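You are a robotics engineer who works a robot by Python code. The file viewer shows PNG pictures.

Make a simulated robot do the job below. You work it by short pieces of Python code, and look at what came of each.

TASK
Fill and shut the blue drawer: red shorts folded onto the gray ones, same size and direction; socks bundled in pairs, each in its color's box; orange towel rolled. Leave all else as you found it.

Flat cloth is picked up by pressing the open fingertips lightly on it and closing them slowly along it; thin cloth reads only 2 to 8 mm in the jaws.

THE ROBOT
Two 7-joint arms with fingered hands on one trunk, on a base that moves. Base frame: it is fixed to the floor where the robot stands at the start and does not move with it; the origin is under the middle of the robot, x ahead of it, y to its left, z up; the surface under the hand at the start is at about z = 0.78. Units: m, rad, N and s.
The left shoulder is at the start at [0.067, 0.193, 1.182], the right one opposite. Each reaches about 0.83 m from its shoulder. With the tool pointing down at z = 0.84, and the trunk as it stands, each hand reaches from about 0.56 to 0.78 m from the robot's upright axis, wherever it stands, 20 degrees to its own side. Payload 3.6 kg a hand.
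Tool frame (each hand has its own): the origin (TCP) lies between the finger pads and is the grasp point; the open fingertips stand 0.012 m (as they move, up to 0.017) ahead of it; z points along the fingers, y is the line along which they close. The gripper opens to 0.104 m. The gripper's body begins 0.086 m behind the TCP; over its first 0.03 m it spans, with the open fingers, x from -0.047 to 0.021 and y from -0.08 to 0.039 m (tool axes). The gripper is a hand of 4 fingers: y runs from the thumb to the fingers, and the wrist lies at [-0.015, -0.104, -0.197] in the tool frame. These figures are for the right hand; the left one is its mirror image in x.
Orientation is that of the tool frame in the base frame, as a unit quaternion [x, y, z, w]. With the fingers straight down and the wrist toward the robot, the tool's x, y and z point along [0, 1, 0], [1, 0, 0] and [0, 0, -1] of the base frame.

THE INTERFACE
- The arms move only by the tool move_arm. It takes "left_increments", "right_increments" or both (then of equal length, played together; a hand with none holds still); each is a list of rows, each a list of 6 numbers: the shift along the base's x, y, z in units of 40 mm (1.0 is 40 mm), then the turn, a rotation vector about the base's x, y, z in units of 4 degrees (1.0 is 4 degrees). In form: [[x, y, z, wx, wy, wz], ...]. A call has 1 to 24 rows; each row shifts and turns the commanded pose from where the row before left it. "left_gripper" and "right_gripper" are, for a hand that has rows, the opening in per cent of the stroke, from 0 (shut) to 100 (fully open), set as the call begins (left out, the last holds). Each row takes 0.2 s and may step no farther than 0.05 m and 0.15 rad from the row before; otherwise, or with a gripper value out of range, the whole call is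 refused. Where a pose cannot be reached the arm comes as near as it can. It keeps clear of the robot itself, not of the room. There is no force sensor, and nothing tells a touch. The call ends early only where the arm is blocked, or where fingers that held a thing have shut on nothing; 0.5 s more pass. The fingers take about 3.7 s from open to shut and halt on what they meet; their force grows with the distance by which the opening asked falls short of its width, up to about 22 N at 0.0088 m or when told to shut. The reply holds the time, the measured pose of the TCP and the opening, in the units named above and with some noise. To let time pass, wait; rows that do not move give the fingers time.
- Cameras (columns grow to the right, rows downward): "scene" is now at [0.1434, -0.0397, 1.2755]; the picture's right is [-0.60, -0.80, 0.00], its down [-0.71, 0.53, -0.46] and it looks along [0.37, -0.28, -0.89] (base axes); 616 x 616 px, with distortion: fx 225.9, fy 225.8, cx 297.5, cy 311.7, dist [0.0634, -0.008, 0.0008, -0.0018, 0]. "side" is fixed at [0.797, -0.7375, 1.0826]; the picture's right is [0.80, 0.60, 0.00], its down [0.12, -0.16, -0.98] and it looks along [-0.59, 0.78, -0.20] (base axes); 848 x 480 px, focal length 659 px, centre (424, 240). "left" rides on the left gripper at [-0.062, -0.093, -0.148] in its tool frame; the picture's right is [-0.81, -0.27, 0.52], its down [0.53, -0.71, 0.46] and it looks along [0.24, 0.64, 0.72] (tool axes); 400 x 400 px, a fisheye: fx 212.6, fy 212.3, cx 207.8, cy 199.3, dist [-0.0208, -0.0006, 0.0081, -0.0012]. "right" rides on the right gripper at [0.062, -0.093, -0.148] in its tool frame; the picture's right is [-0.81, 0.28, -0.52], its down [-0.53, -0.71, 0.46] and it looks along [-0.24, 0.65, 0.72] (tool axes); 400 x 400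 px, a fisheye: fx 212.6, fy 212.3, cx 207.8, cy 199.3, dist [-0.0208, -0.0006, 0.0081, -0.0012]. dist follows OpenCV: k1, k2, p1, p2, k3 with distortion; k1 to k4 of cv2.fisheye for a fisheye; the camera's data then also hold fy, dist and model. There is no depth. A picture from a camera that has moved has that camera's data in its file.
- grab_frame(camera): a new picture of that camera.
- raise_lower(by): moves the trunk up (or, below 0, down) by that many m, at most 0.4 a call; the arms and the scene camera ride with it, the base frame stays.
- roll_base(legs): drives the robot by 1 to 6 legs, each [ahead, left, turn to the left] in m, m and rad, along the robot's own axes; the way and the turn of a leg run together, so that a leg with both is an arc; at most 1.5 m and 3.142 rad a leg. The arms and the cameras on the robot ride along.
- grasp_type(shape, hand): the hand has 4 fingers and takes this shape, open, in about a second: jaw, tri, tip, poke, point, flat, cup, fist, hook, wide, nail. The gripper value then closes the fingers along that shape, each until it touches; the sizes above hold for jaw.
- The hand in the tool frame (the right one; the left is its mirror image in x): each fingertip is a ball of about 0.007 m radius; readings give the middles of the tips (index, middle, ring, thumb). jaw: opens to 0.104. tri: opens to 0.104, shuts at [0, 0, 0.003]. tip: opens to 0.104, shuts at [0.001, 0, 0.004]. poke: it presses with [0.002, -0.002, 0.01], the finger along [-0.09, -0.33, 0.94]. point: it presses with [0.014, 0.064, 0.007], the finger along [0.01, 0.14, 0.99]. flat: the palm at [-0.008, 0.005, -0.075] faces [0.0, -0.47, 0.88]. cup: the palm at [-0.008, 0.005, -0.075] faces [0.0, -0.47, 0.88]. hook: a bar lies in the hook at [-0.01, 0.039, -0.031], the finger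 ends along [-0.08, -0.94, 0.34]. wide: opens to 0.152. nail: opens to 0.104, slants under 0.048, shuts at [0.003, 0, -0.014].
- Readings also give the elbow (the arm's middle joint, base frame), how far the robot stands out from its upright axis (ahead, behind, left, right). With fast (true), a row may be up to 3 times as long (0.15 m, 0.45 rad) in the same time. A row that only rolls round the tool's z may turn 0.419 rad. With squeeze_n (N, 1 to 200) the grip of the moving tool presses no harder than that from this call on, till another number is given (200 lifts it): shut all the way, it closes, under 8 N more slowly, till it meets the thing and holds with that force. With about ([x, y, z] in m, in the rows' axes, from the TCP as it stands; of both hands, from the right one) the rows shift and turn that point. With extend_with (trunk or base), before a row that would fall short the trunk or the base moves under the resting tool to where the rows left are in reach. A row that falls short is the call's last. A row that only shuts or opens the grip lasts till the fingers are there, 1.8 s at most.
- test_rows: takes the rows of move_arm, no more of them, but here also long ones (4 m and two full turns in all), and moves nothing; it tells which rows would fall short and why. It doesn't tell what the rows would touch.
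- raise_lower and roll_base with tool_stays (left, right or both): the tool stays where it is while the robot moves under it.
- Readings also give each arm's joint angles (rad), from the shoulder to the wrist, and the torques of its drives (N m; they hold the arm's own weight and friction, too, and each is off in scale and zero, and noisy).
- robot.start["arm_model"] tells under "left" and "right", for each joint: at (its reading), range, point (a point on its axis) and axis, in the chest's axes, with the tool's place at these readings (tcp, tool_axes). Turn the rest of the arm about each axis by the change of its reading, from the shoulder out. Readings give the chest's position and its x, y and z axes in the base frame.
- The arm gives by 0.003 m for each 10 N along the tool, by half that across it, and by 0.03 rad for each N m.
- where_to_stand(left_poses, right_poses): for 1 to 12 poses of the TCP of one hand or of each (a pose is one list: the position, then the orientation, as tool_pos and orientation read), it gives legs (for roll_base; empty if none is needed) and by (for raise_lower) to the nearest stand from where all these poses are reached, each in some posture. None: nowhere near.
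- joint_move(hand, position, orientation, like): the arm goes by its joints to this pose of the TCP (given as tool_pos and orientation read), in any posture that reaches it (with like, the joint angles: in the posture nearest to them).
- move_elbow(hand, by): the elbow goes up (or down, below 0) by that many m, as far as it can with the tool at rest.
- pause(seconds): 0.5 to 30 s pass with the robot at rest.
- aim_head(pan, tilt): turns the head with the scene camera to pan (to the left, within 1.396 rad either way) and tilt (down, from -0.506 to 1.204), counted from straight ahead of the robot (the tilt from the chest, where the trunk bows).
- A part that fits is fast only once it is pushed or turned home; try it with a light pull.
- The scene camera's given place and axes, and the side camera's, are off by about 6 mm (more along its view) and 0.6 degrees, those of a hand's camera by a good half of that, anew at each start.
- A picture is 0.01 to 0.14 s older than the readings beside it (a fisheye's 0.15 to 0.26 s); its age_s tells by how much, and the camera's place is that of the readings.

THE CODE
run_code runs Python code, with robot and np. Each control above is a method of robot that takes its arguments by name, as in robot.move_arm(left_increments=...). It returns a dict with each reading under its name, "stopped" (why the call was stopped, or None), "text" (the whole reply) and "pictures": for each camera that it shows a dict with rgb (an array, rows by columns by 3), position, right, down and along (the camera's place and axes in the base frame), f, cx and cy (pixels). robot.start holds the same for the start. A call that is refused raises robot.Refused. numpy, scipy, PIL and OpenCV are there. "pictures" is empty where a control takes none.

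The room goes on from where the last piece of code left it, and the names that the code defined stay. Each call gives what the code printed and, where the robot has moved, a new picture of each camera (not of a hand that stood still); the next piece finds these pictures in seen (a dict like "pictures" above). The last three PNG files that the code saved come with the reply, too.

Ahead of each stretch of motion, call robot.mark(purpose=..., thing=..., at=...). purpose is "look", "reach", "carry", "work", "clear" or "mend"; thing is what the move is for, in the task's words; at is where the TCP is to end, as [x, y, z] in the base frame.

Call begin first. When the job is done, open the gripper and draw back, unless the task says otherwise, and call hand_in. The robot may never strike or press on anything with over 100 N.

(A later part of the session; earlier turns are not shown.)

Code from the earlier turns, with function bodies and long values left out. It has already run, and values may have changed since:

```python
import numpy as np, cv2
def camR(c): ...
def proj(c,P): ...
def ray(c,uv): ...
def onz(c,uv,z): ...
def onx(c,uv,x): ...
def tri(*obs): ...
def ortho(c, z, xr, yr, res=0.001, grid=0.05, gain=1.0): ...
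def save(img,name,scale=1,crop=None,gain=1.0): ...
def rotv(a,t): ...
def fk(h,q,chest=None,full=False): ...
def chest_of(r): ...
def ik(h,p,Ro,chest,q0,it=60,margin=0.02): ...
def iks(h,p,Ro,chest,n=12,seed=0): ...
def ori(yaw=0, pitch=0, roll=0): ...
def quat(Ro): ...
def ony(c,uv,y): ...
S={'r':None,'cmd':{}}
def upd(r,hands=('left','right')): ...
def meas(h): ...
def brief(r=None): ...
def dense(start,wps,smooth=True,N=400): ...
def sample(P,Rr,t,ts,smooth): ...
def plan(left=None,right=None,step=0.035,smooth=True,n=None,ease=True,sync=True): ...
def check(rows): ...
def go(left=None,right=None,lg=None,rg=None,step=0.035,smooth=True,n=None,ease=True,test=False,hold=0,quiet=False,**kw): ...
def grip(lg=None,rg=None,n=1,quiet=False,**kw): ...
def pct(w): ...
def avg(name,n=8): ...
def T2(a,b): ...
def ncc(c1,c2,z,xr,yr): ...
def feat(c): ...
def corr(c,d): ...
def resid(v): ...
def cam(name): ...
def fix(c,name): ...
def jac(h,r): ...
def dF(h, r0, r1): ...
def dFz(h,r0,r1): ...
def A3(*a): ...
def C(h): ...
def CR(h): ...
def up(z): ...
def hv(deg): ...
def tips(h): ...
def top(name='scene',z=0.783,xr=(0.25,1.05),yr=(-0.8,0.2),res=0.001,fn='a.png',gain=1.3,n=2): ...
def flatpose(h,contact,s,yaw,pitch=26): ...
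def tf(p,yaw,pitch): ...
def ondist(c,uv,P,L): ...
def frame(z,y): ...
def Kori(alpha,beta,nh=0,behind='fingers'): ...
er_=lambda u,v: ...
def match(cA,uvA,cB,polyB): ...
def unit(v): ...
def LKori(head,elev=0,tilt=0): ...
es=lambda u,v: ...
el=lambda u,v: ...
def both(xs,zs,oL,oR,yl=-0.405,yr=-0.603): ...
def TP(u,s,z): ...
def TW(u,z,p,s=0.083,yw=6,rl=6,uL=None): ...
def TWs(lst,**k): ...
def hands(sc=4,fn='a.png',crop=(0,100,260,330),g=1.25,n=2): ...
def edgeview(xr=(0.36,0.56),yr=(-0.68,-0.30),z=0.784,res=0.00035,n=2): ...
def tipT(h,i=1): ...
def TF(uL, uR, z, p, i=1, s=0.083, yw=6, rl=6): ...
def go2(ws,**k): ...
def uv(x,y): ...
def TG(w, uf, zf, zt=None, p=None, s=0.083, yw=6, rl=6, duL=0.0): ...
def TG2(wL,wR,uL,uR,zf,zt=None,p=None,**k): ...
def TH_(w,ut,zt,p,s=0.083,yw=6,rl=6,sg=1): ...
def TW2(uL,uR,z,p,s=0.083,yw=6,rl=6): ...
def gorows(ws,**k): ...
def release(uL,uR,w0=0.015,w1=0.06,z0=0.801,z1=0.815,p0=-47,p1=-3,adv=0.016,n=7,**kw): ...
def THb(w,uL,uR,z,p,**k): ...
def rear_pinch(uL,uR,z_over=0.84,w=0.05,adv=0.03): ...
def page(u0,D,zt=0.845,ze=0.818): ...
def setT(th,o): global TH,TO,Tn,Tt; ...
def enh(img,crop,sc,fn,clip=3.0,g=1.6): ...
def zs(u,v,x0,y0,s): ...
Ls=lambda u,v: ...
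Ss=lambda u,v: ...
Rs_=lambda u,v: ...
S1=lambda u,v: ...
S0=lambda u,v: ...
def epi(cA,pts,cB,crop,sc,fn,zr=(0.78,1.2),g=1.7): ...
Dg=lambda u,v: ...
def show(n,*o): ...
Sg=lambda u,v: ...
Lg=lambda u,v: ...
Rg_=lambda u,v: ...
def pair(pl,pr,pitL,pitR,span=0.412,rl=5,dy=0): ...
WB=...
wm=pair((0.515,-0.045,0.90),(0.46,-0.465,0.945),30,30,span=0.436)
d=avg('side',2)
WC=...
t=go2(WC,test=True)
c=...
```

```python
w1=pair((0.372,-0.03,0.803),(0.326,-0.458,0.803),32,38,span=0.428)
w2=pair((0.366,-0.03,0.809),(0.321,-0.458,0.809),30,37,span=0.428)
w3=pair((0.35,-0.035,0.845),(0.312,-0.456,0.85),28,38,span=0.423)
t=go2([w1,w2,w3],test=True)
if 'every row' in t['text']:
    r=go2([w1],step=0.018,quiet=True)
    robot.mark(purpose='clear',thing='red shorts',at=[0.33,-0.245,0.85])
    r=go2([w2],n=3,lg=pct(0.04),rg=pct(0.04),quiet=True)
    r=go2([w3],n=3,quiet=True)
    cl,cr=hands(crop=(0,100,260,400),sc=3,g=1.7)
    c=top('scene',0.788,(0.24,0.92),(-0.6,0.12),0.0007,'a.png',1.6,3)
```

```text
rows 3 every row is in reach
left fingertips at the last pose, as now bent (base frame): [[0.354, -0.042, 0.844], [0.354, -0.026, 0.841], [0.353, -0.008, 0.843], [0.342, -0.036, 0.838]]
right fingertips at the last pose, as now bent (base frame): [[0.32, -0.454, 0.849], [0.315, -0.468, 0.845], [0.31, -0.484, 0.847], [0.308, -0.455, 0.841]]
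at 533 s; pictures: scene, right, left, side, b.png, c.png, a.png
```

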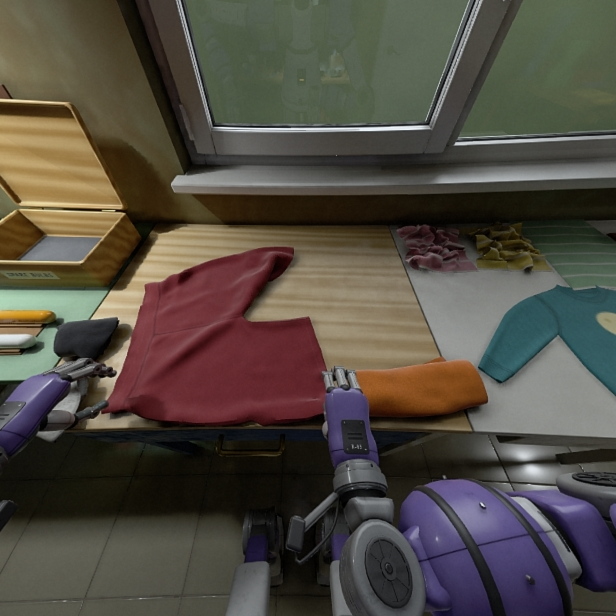

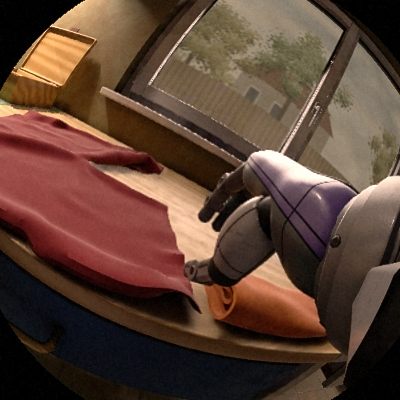

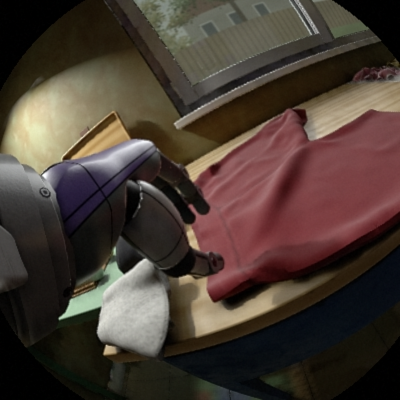

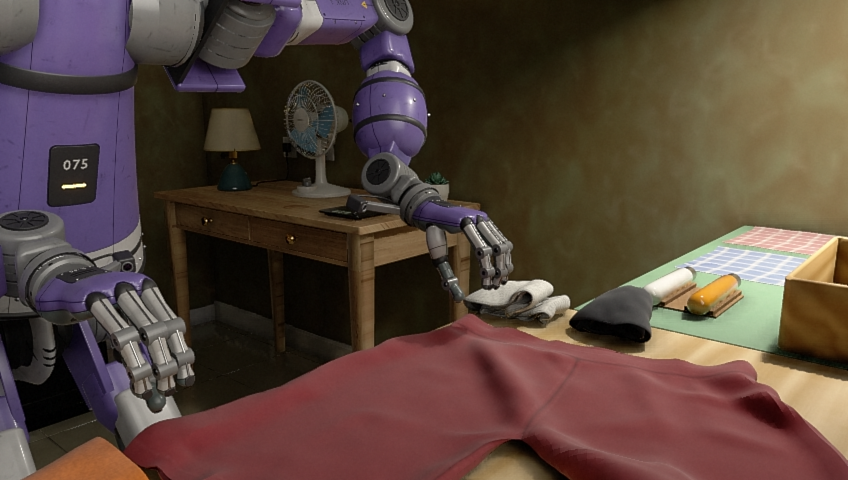

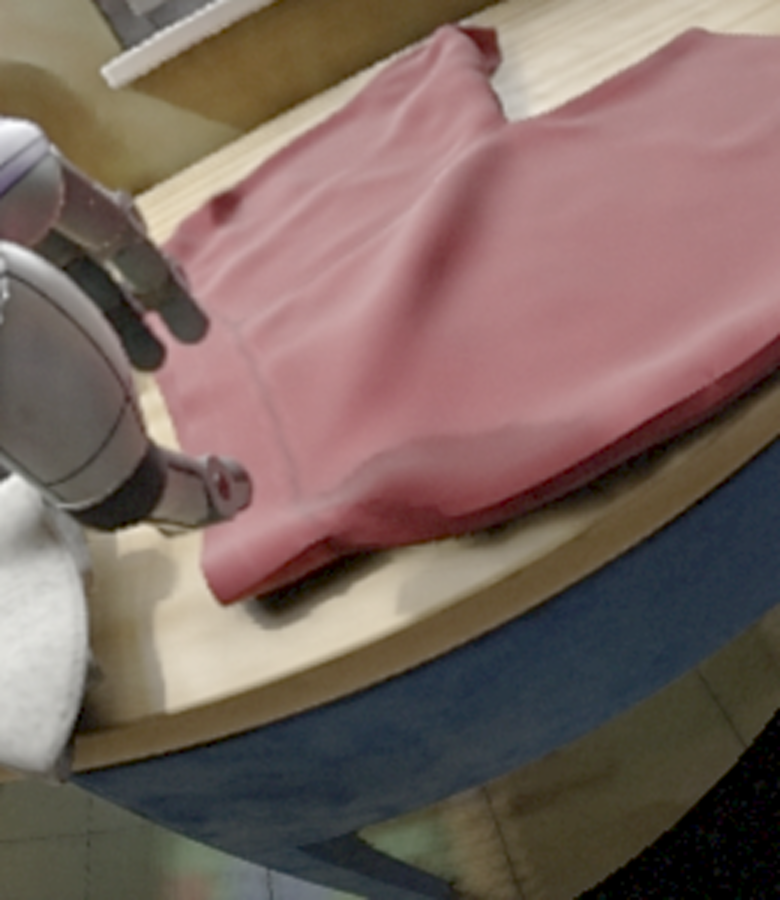

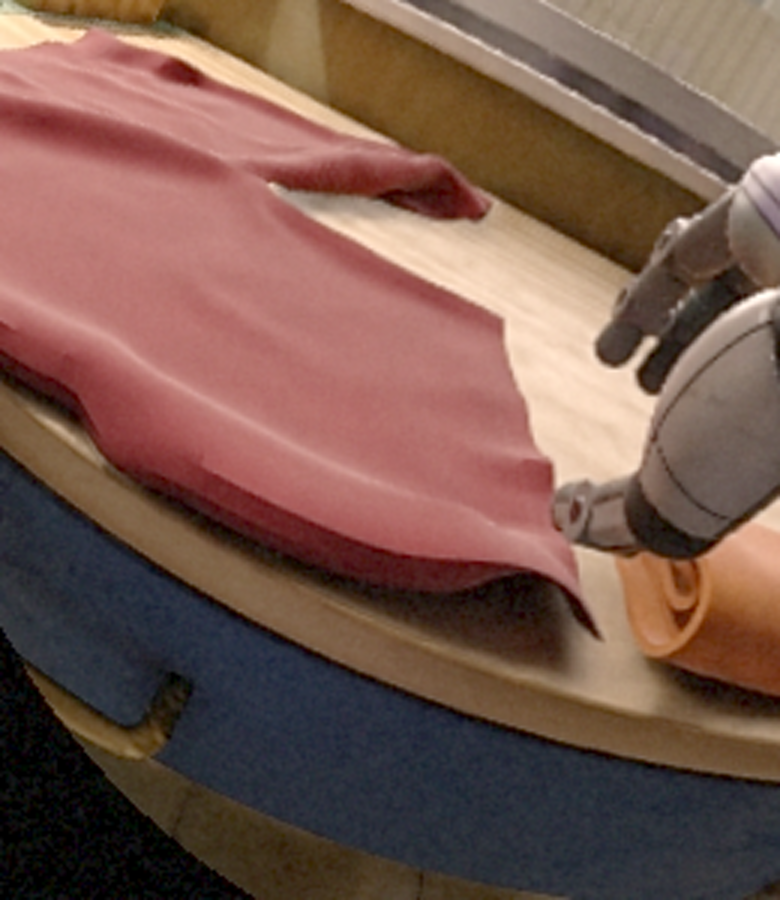

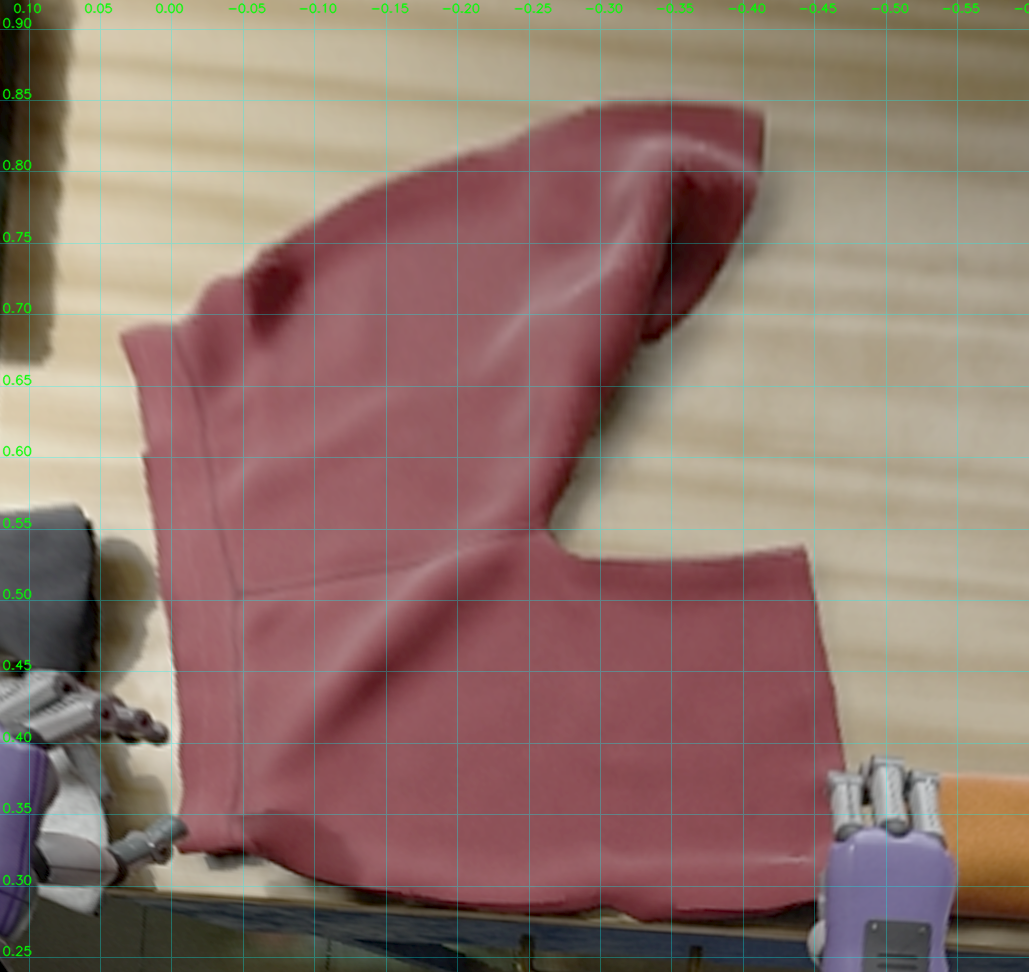

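```python
FB=avg('scene',4)
dB=A3(0.115,0.11,0)
hl=(A3(0.66,0.005,0.865),ori(8,4,0)); hr=(A3(0.815,-0.385,0.875),ori(10,8,0))
wl=[(A3(0.42,-0.06,0.885),ori(0,20,-3)),(hl[0]-dB,hl[1])]; wr=[(A3(0.44,-0.47,0.895),ori(-3,28,3)),(hr[0]-dB,hr[1])]
t=go(left=wl,right=wr,test=True)
if 'every row' in t['text']:
    robot.mark(purpose='reach',thing='red shorts',at=[0.745,-0.19,0.794])
    r=go(left=wl,right=wr,step=0.042,lg=pct(0.05),rg=pct(0.05),quiet=True)
    h=S['r']['robot x, y, heading'][2]
    r=robot.roll_base(legs=[[float(dB[0]*np.cos(h)+dB[1]*np.sin(h)),float(-dB[0]*np.sin(h)+dB[1]*np.cos(h)),0.0]]); upd(r); brief(r)
    cl=avg('left',3); cr=avg('right',3); c=avg('scene',3)
    a=np.hstack([ortho(k,0.788,(0.58,0.78),(-0.10,0.10),0.0004,grid=0.02,gain=1.6) for k in (cl,c)])
    b=np.hstack([ortho(k,0.788,(0.71,0.91),(-0.48,-0.28),0.0004,grid=0.02,gain=1.6) for k in (cr,c)])
    save(np.vstack([a,b]),'a.png'); enh(cr,(70,150,290,360),4.5,'b.png',clip=1.5)
```

```text
rows 12 every row is in reach
left fingertips at the last pose, as now bent (base frame): [[0.572, -0.108, 0.863], [0.57, -0.091, 0.863], [0.567, -0.074, 0.867], [0.517, -0.109, 0.861]]
right fingertips at the last pose, as now bent (base frame): [[0.727, -0.485, 0.875], [0.729, -0.502, 0.875], [0.731, -0.519, 0.878], [0.673, -0.501, 0.868]]
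t=537.7 stopped=None base=[0.1248, -0.2824, -0.049] chest=[0.1707, -0.2819, 1.1949]
   left [0.6589, 0.0027, 0.8659] [0.656, 0.754, 0.026, 0.024] w 0.049 q [1.333, 1.208, -1.175, 1.986, 0.588, -1.052, 1.169] tq [10.27, 6.24, 7.5, 2.64, -0.71, 0.15, 0.24]
   right [0.8139, -0.3881, 0.8741] [0.64, 0.765, 0.055, 0.043] w 0.049 q [1.583, 0.403, -1.204, 1.206, 0.681, -0.906, 0.651] tq [19.2, 0.33, 6.56, 2.88, -0.26, 0.78, 0.04]
at 538 s; pictures: scene, right, left, side, a.png, b.png
```

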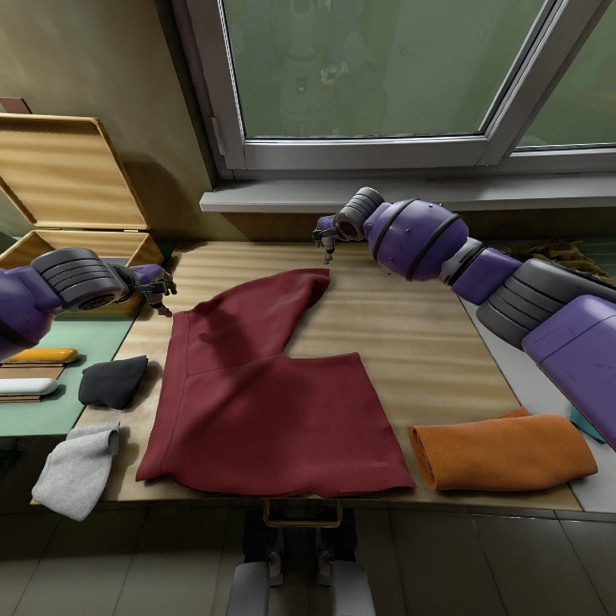

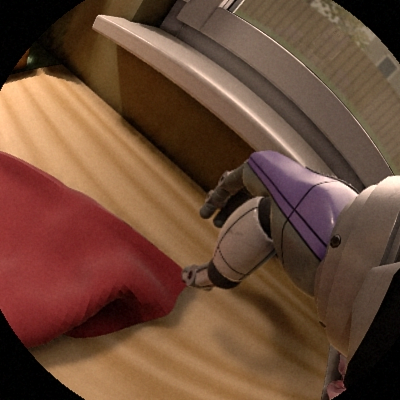

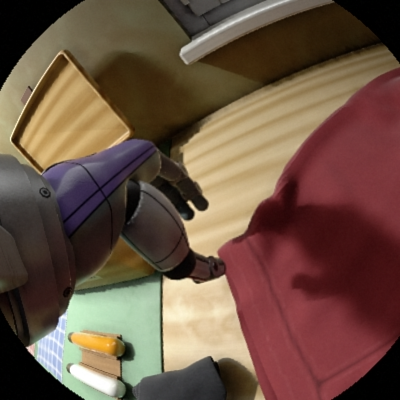

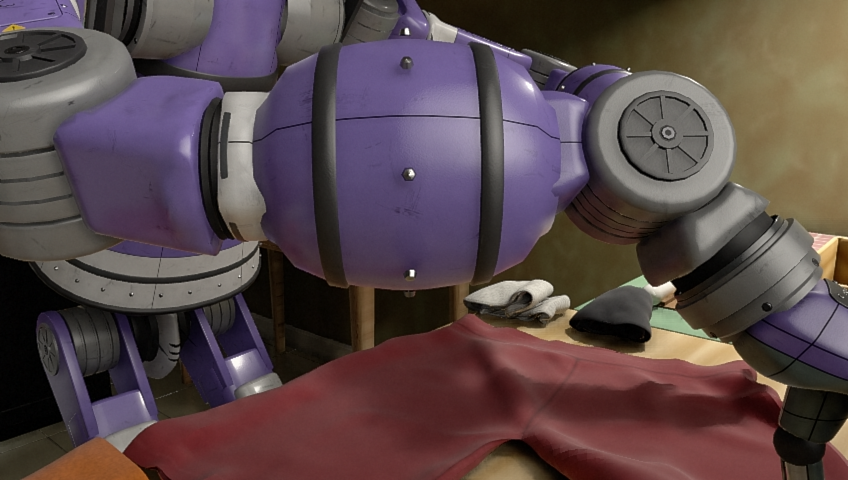

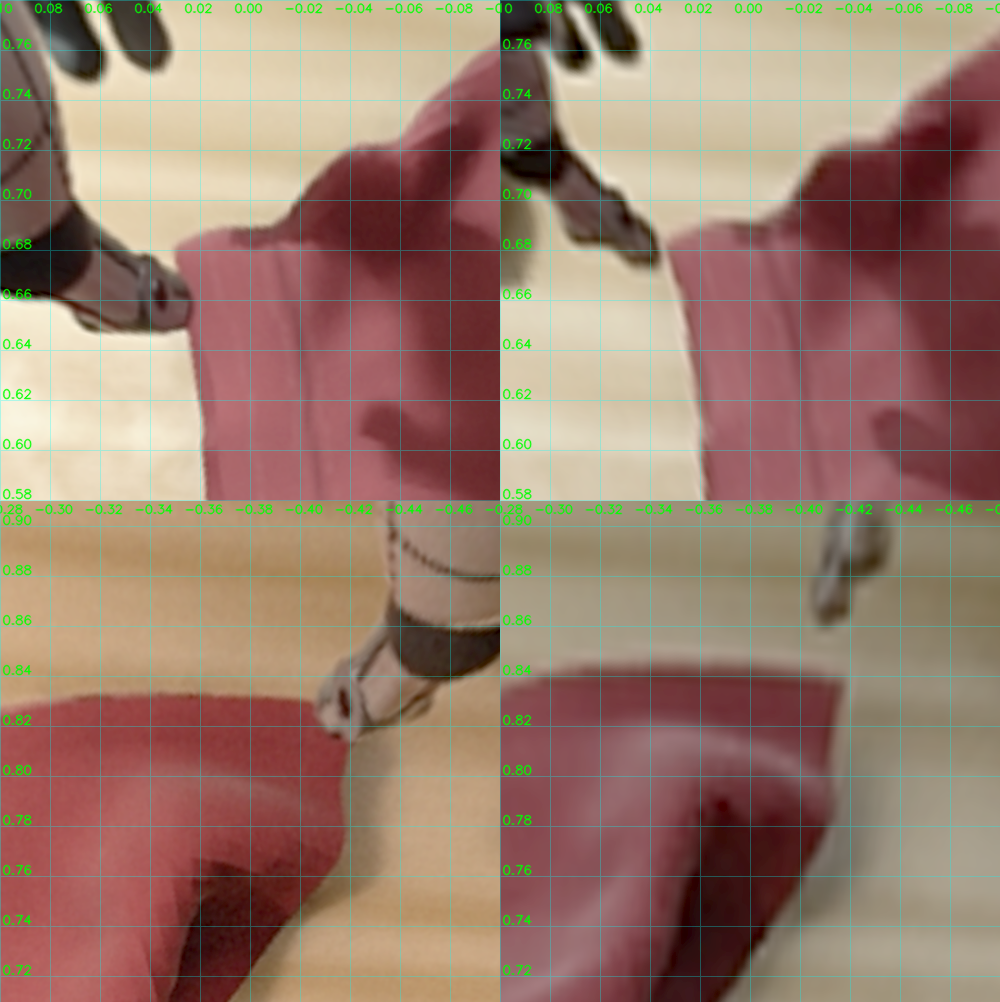

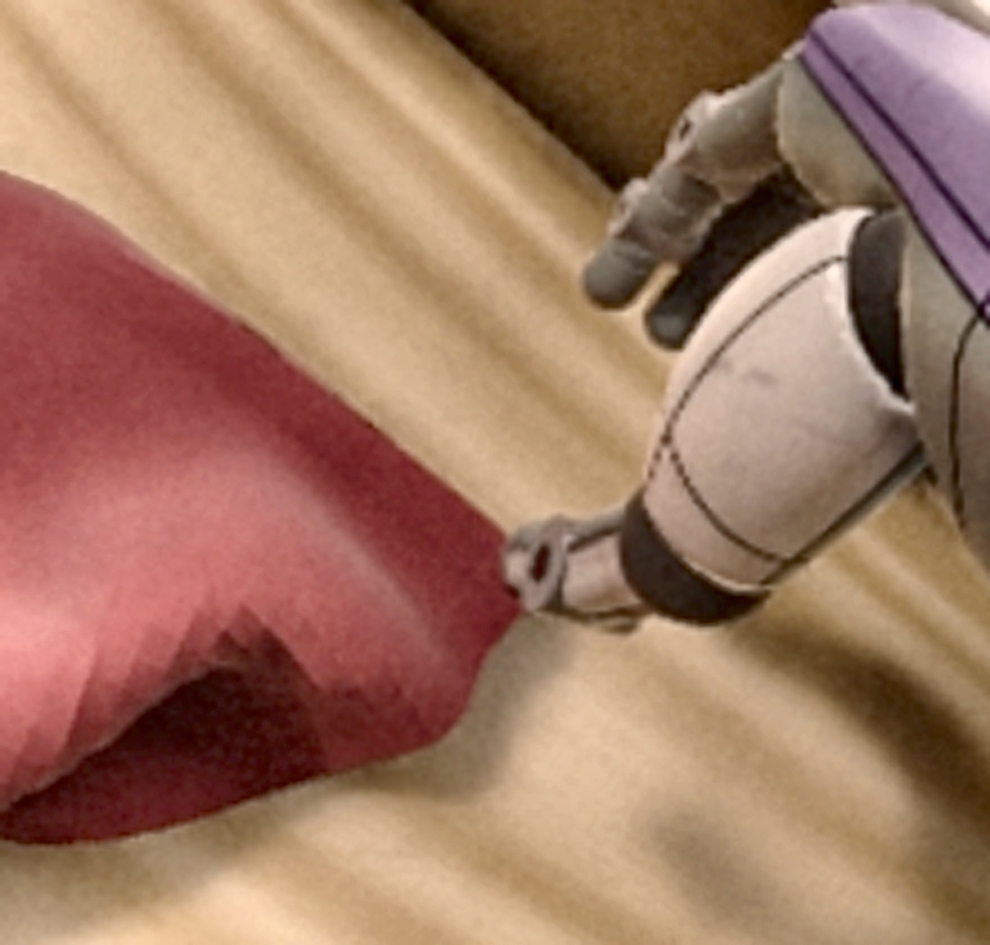

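```python
gl=(A3(0.672,0.004,0.7935),ori(8,-1,0)); gr=(A3(0.818,-0.393,0.7935),ori(6,-0.5,0))
wl=[(gl[0]+up(0.035),gl[1]),gl]; wr=[(gr[0]+up(0.04),ori(7,2,0)),gr]
t=go(left=wl,right=wr,test=True)
if 'every row' in t['text']:
    r0=S['r']; r=go(left=wl,right=wr,step=0.02,lg=pct(0.046),rg=pct(0.046),quiet=True); print(dFz('left',r0,r),dFz('right',r0,r)); print(tips('left'),tips('right'))
    hands(crop=(60,130,300,360),sc=3.6,g=1.5)
```

```text
rows 3 every row is in reach
left fingertips at the last pose, as now bent (base frame): [[0.705, 0.002, 0.789], [0.703, 0.019, 0.789], [0.7, 0.036, 0.793], [0.64, -0.001, 0.791]]
right fingertips at the last pose, as now bent (base frame): [[0.85, -0.384, 0.79], [0.851, -0.4, 0.79], [0.853, -0.417, 0.794], [0.786, -0.396, 0.791]]
2.5 2.7
[[0.7032 0.0027 0.7894]
 [0.701  0.02   0.7897]
 [0.6995 0.0365 0.7923]
 [0.642  0.0008 0.792 ]] [[ 0.8476 -0.3842  0.7894]
 [ 0.8496 -0.3999  0.7898]
 [ 0.8525 -0.4182  0.7941]
 [ 0.7869 -0.3964  0.7891]]
at 540 s; pictures: scene, right, left, side, b.png, c.png
```

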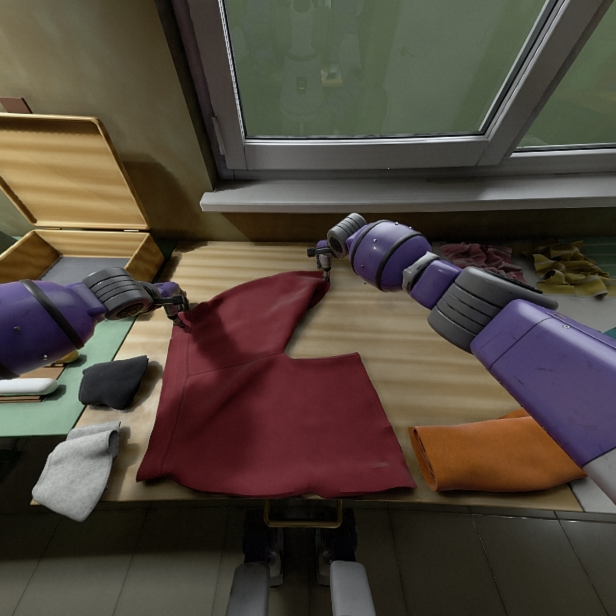

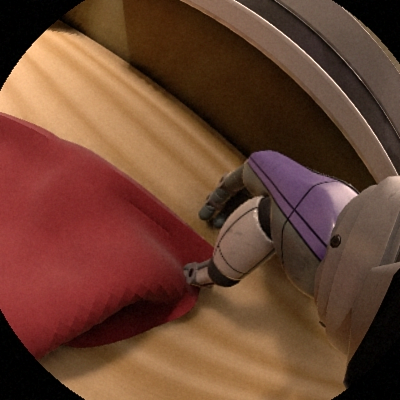

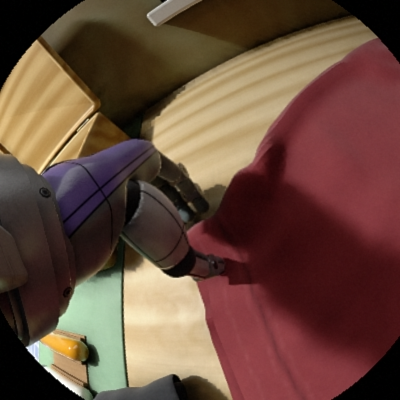

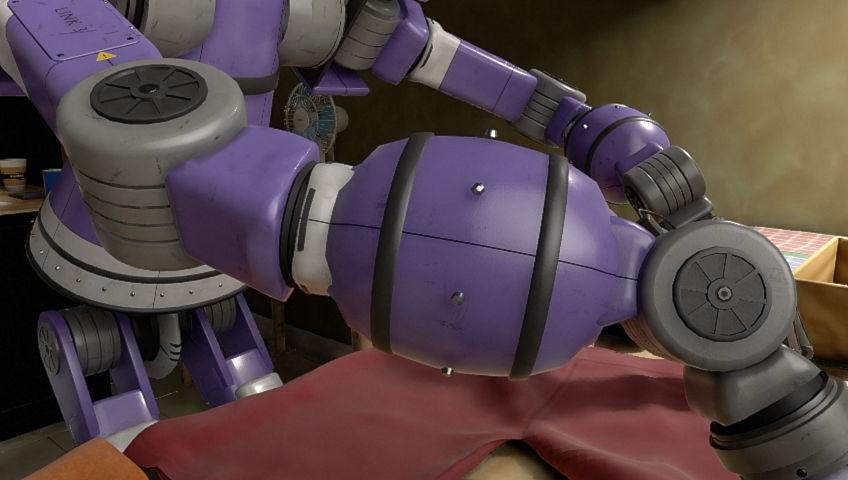

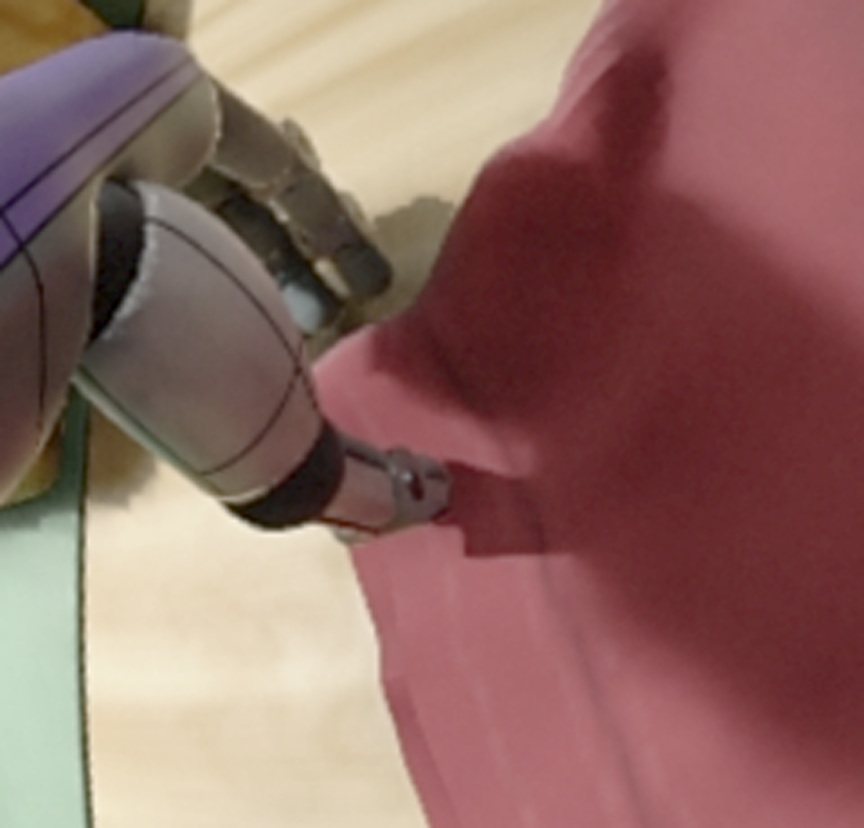

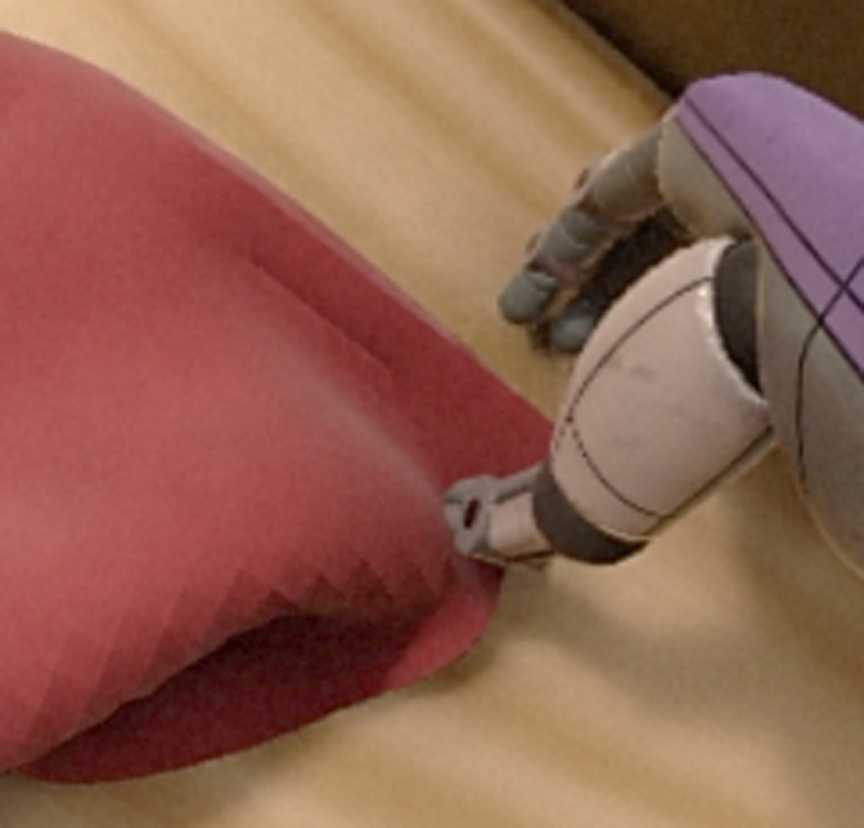

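```python
r=go(left=[(gl[0]+A3(-0.011,-0.0015,0.0005),gl[1])],right=[(gr[0]+A3(-0.011,-0.001,0.0005),gr[1])],n=6,ease=False,lg=0,rg=0,squeeze_n=14,quiet=True)
print(r['left_width'],r['right_width']); print(tips('left'),tips('right'))
hands(crop=(60,130,300,360),sc=3.6,g=1.5)
```

```text
0.0077 0.0
[[ 6.729e-01 -7.000e-04  7.909e-01]
 [ 6.701e-01  1.550e-02  7.907e-01]
 [ 6.648e-01  3.240e-02  7.952e-01]
 [ 6.456e-01  1.800e-03  7.902e-01]] [[ 0.813  -0.388   0.7892]
 [ 0.8163 -0.4048  0.7905]
 [ 0.8186 -0.4216  0.7944]
 [ 0.7973 -0.3958  0.7904]]
at 542 s; pictures: scene, right, left, side, b.png, c.png
```

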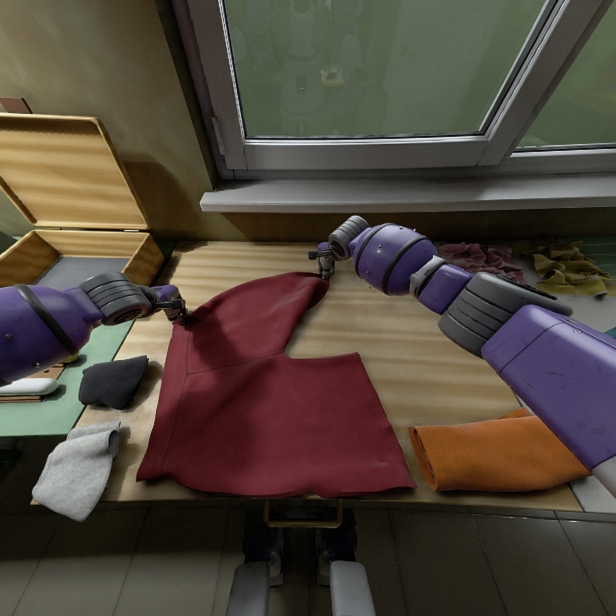

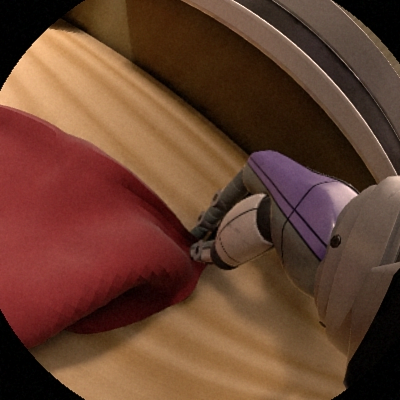

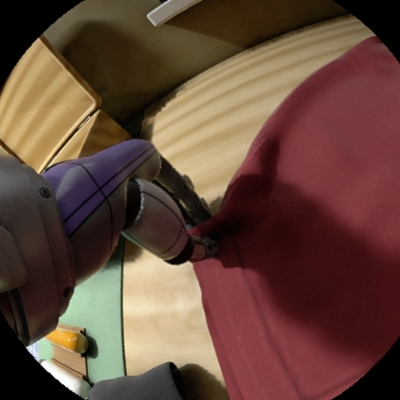

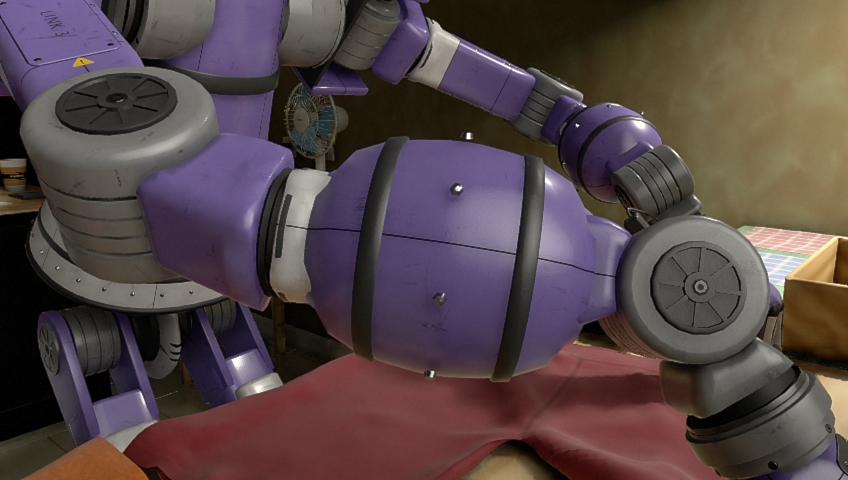

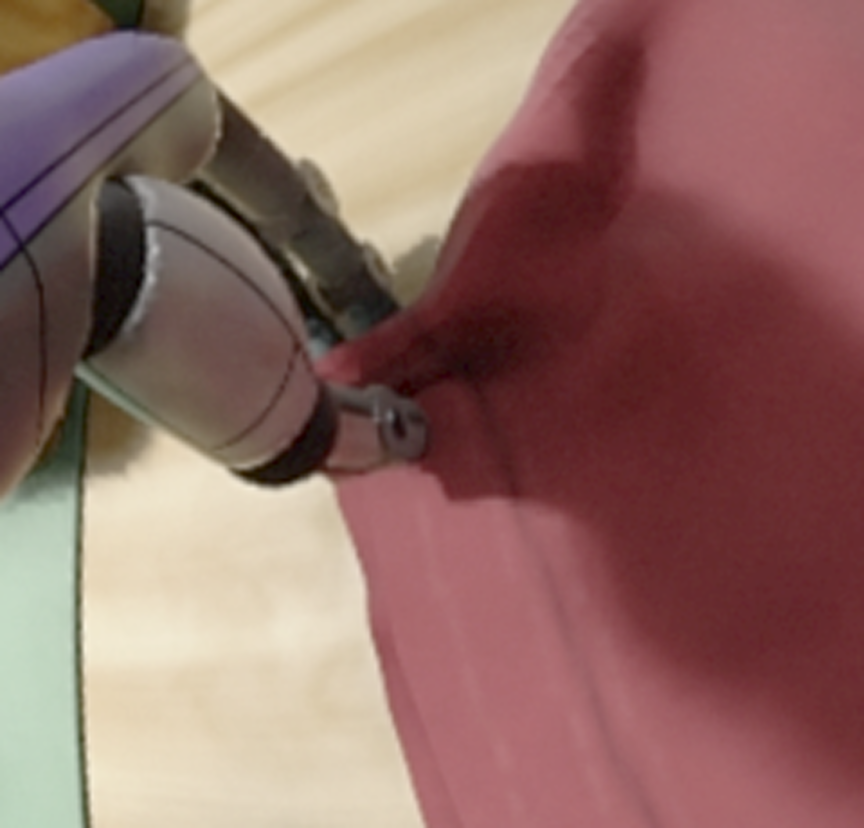

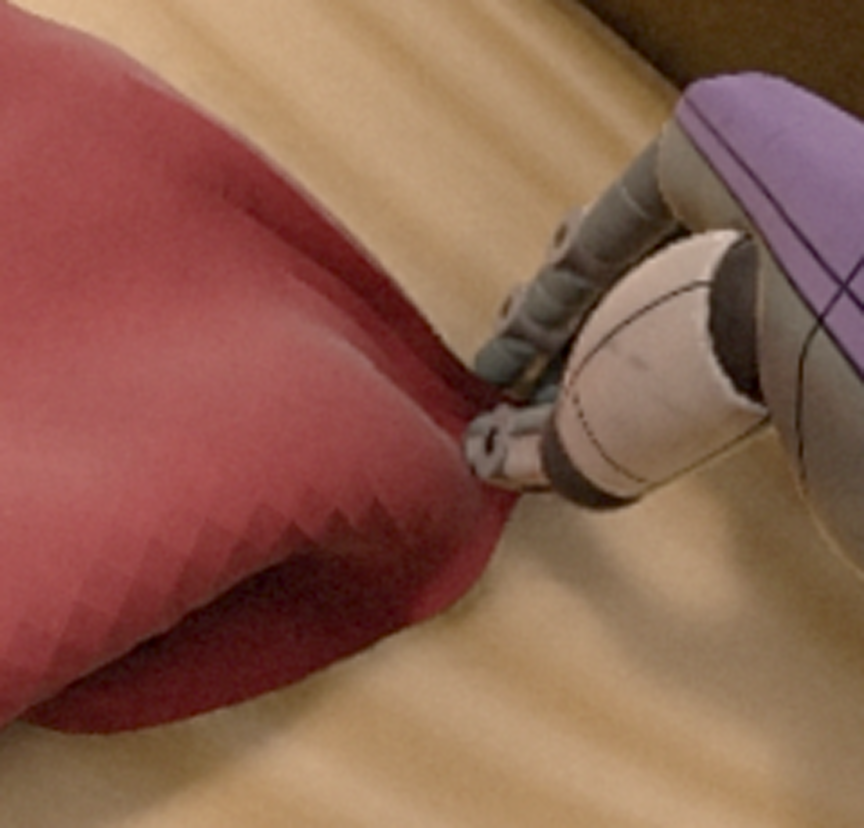

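```python
robot.mark(purpose='work',thing='red shorts',at=[0.33,-0.245,0.81])
r=go(left=[(C('left')+A3(-0.004,0,0.035),ori(8,2,0))],right=[(C('right')+A3(-0.003,0,0.042),ori(8,3,0))],step=0.015,quiet=True)
print(r['left_width'],r['right_width'])
hands(crop=(60,130,300,360),sc=3.6,g=1.5)
```

```text
0.0 0.0
at 544 s; pictures: scene, right, left, side, b.png, c.png
```

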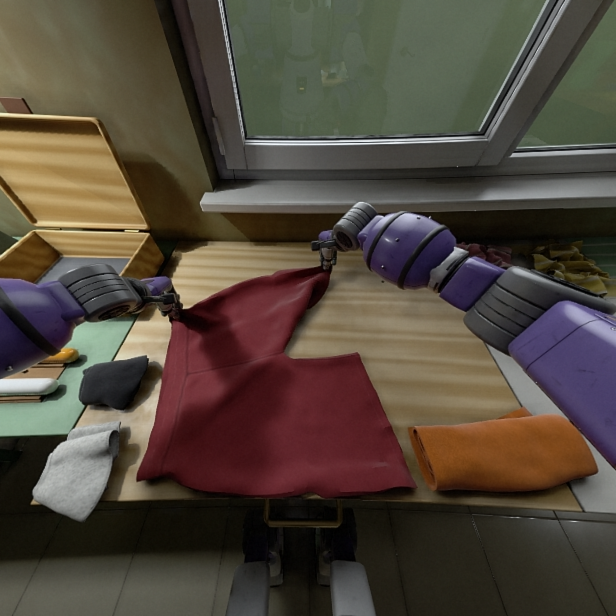

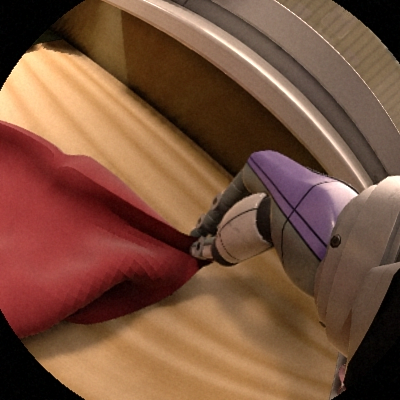

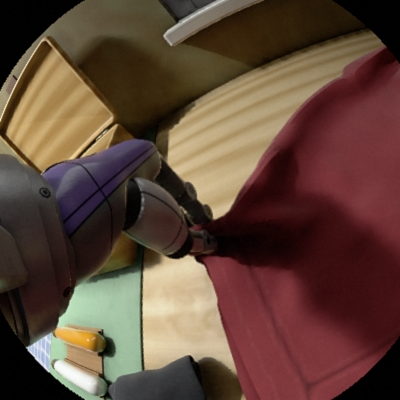

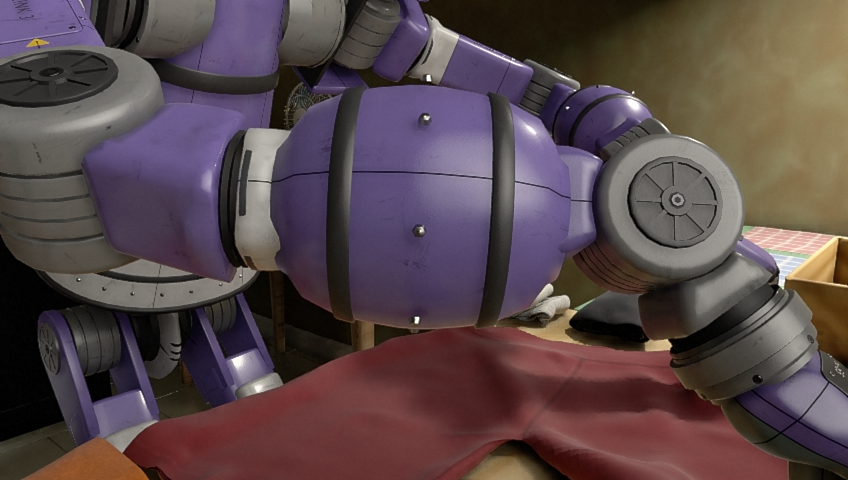

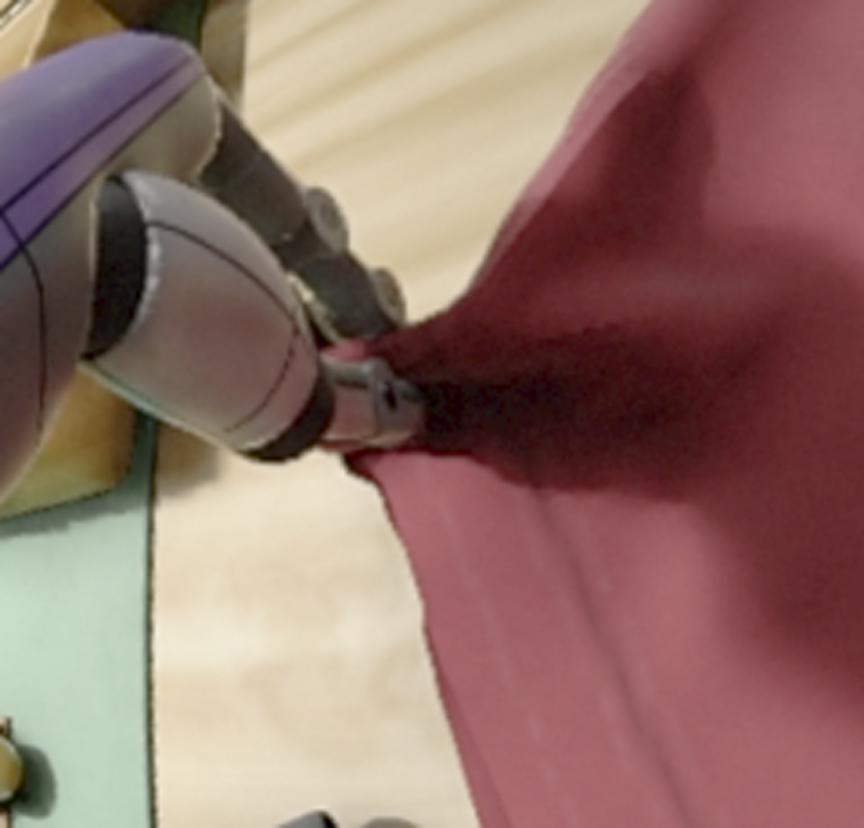

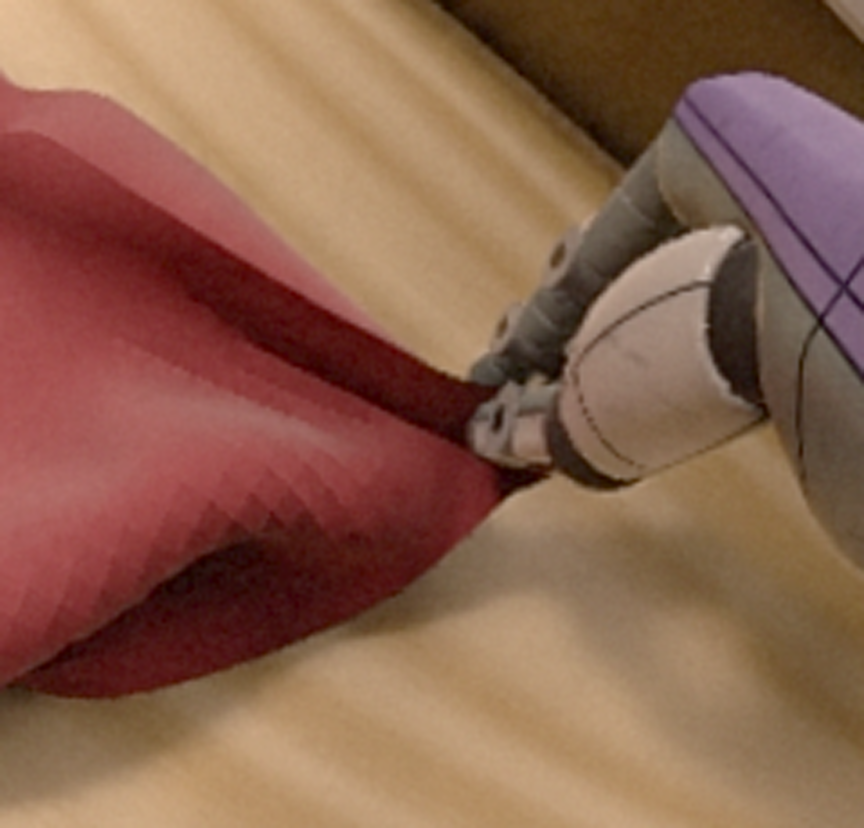

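```python
W=[pair((0.64,-0.002,0.868),(0.775,-0.402,0.935),0,4,span=0.424,rl=2),pair((0.592,-0.012,0.915),(0.678,-0.412,1.045),-4,6,span=0.428,rl=2)]
for w in W: print(w[0][0],w[1][0])
t=go2(W,test=True)
if 'every row' in t['text']:
    r=go2(W,step=0.026,quiet=True)
    c=avg('scene',2); enh(c,(110,130,470,520),2.7,'a.png',clip=2.5,g=1.8)
```

```text
[ 0.64054489 -0.00361449  0.86827043] [ 0.77445511 -0.40038551  0.93472957]
[ 0.59212992 -0.01260429  0.91519639] [ 0.67787008 -0.41139571  1.04480361]
rows 8 every row is in reach
left fingertips at the last pose, as now bent (base frame): [[0.598, -0.021, 0.913], [0.594, -0.003, 0.906], [0.587, 0.013, 0.906], [0.583, -0.015, 0.912]]
right fingertips at the last pose, as now bent (base frame): [[0.683, -0.406, 1.04], [0.687, -0.423, 1.045], [0.685, -0.438, 1.053], [0.671, -0.415, 1.041]]
at 547 s; pictures: scene, right, left, side, a.png
```

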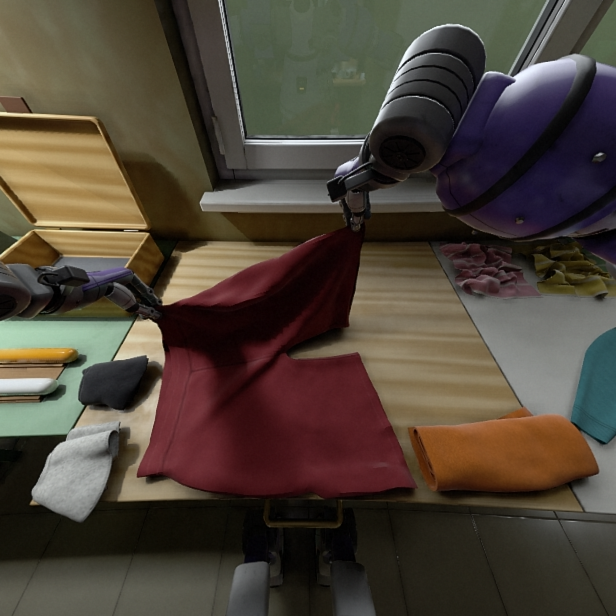

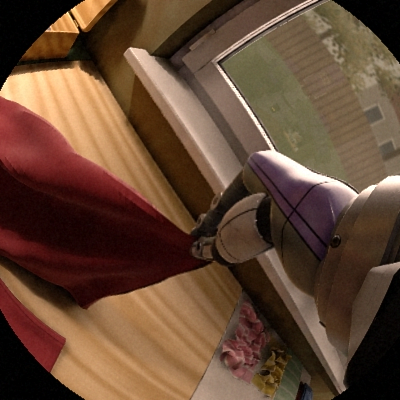

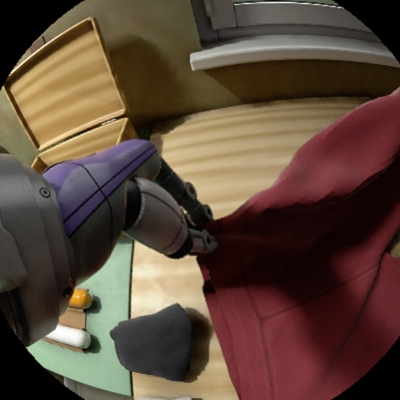

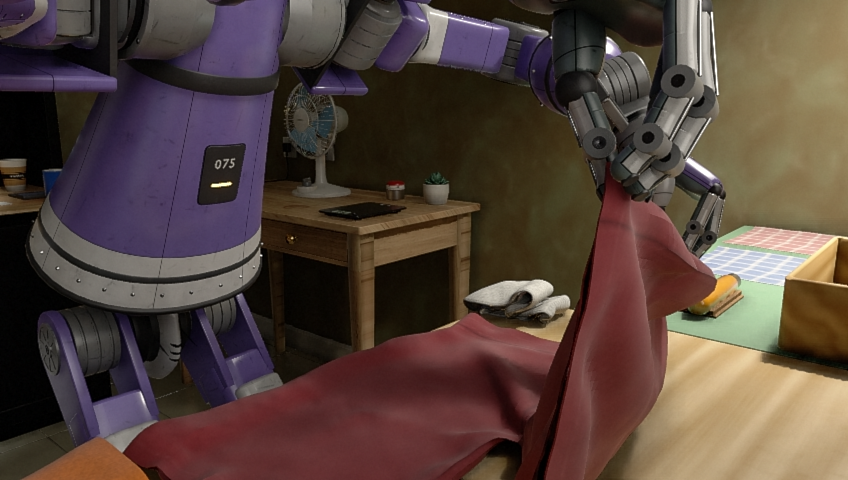

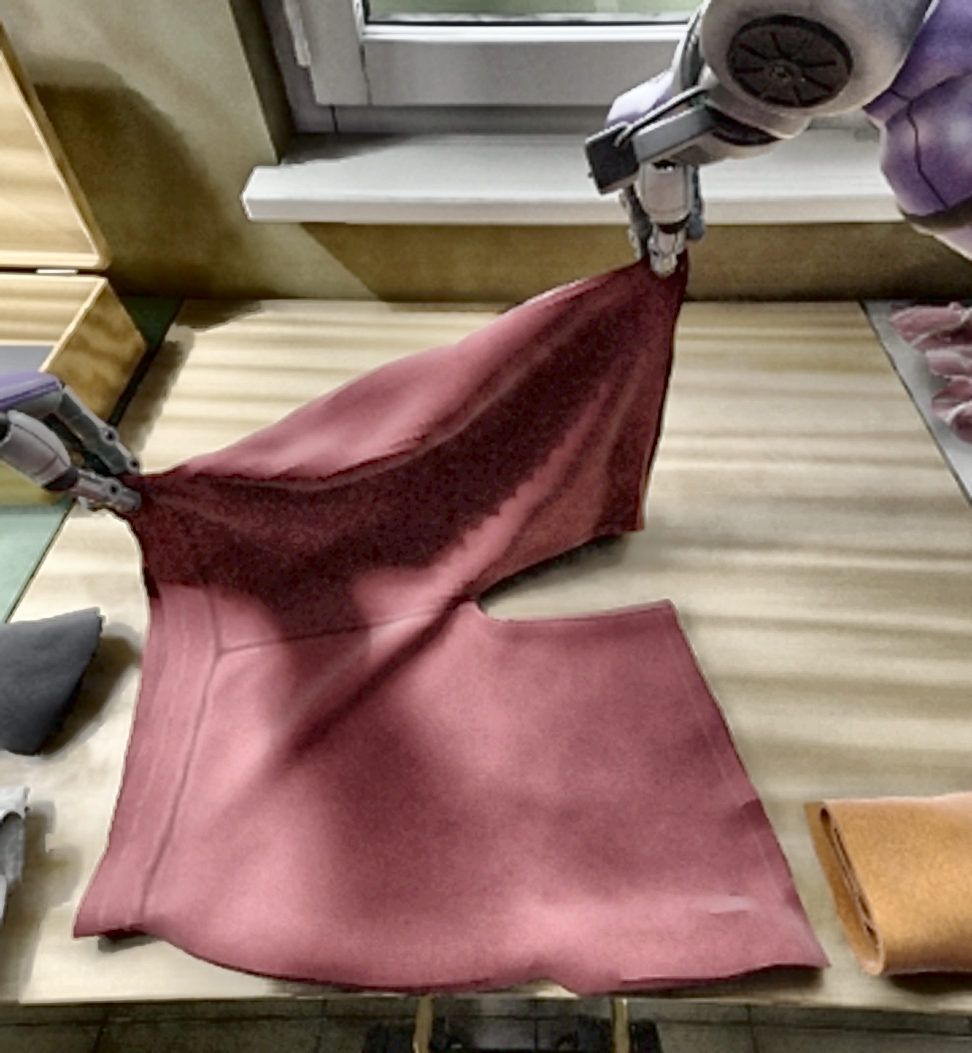

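```python
def rollw(dx,dy,dth=0.0,**k):
    h=S['r']['robot x, y, heading'][2]
    r=robot.roll_base(legs=[[float(dx*np.cos(h)+dy*np.sin(h)),float(-dx*np.sin(h)+dy*np.cos(h)),float(dth)]],**k); upd(r); brief(r); return r
r=rollw(-0.165,-0.025)
c=top('scene',0.79,(0.24,0.72),(-0.56,0.10),0.0007,'a.png',1.6,3)
```

```text
t=549.3 stopped=None base=[-0.0402, -0.3043, -0.05] chest=[0.0056, -0.3063, 1.1946]
   left [0.4269, -0.0381, 0.9154] [0.635, 0.752, -0.135, 0.11] w 0.0 q [1.237, 1.496, -1.038, 2.166, 1.014, -0.799, 1.18] tq [7.93, 8.11, 7.37, 1.91, -0.46, 0.5, 0.21]
   right [0.5122, -0.4373, 1.0459] [0.604, 0.784, -0.042, 0.14] w 0.0 q [1.833, 0.665, -1.183, 1.986, 0.778, -1.581, 0.761] tq [16.83, 0.36, 7.5, 0.68, -0.68, 0.33, 0.06]
at 550 s; pictures: scene, right, left, side, a.png
```

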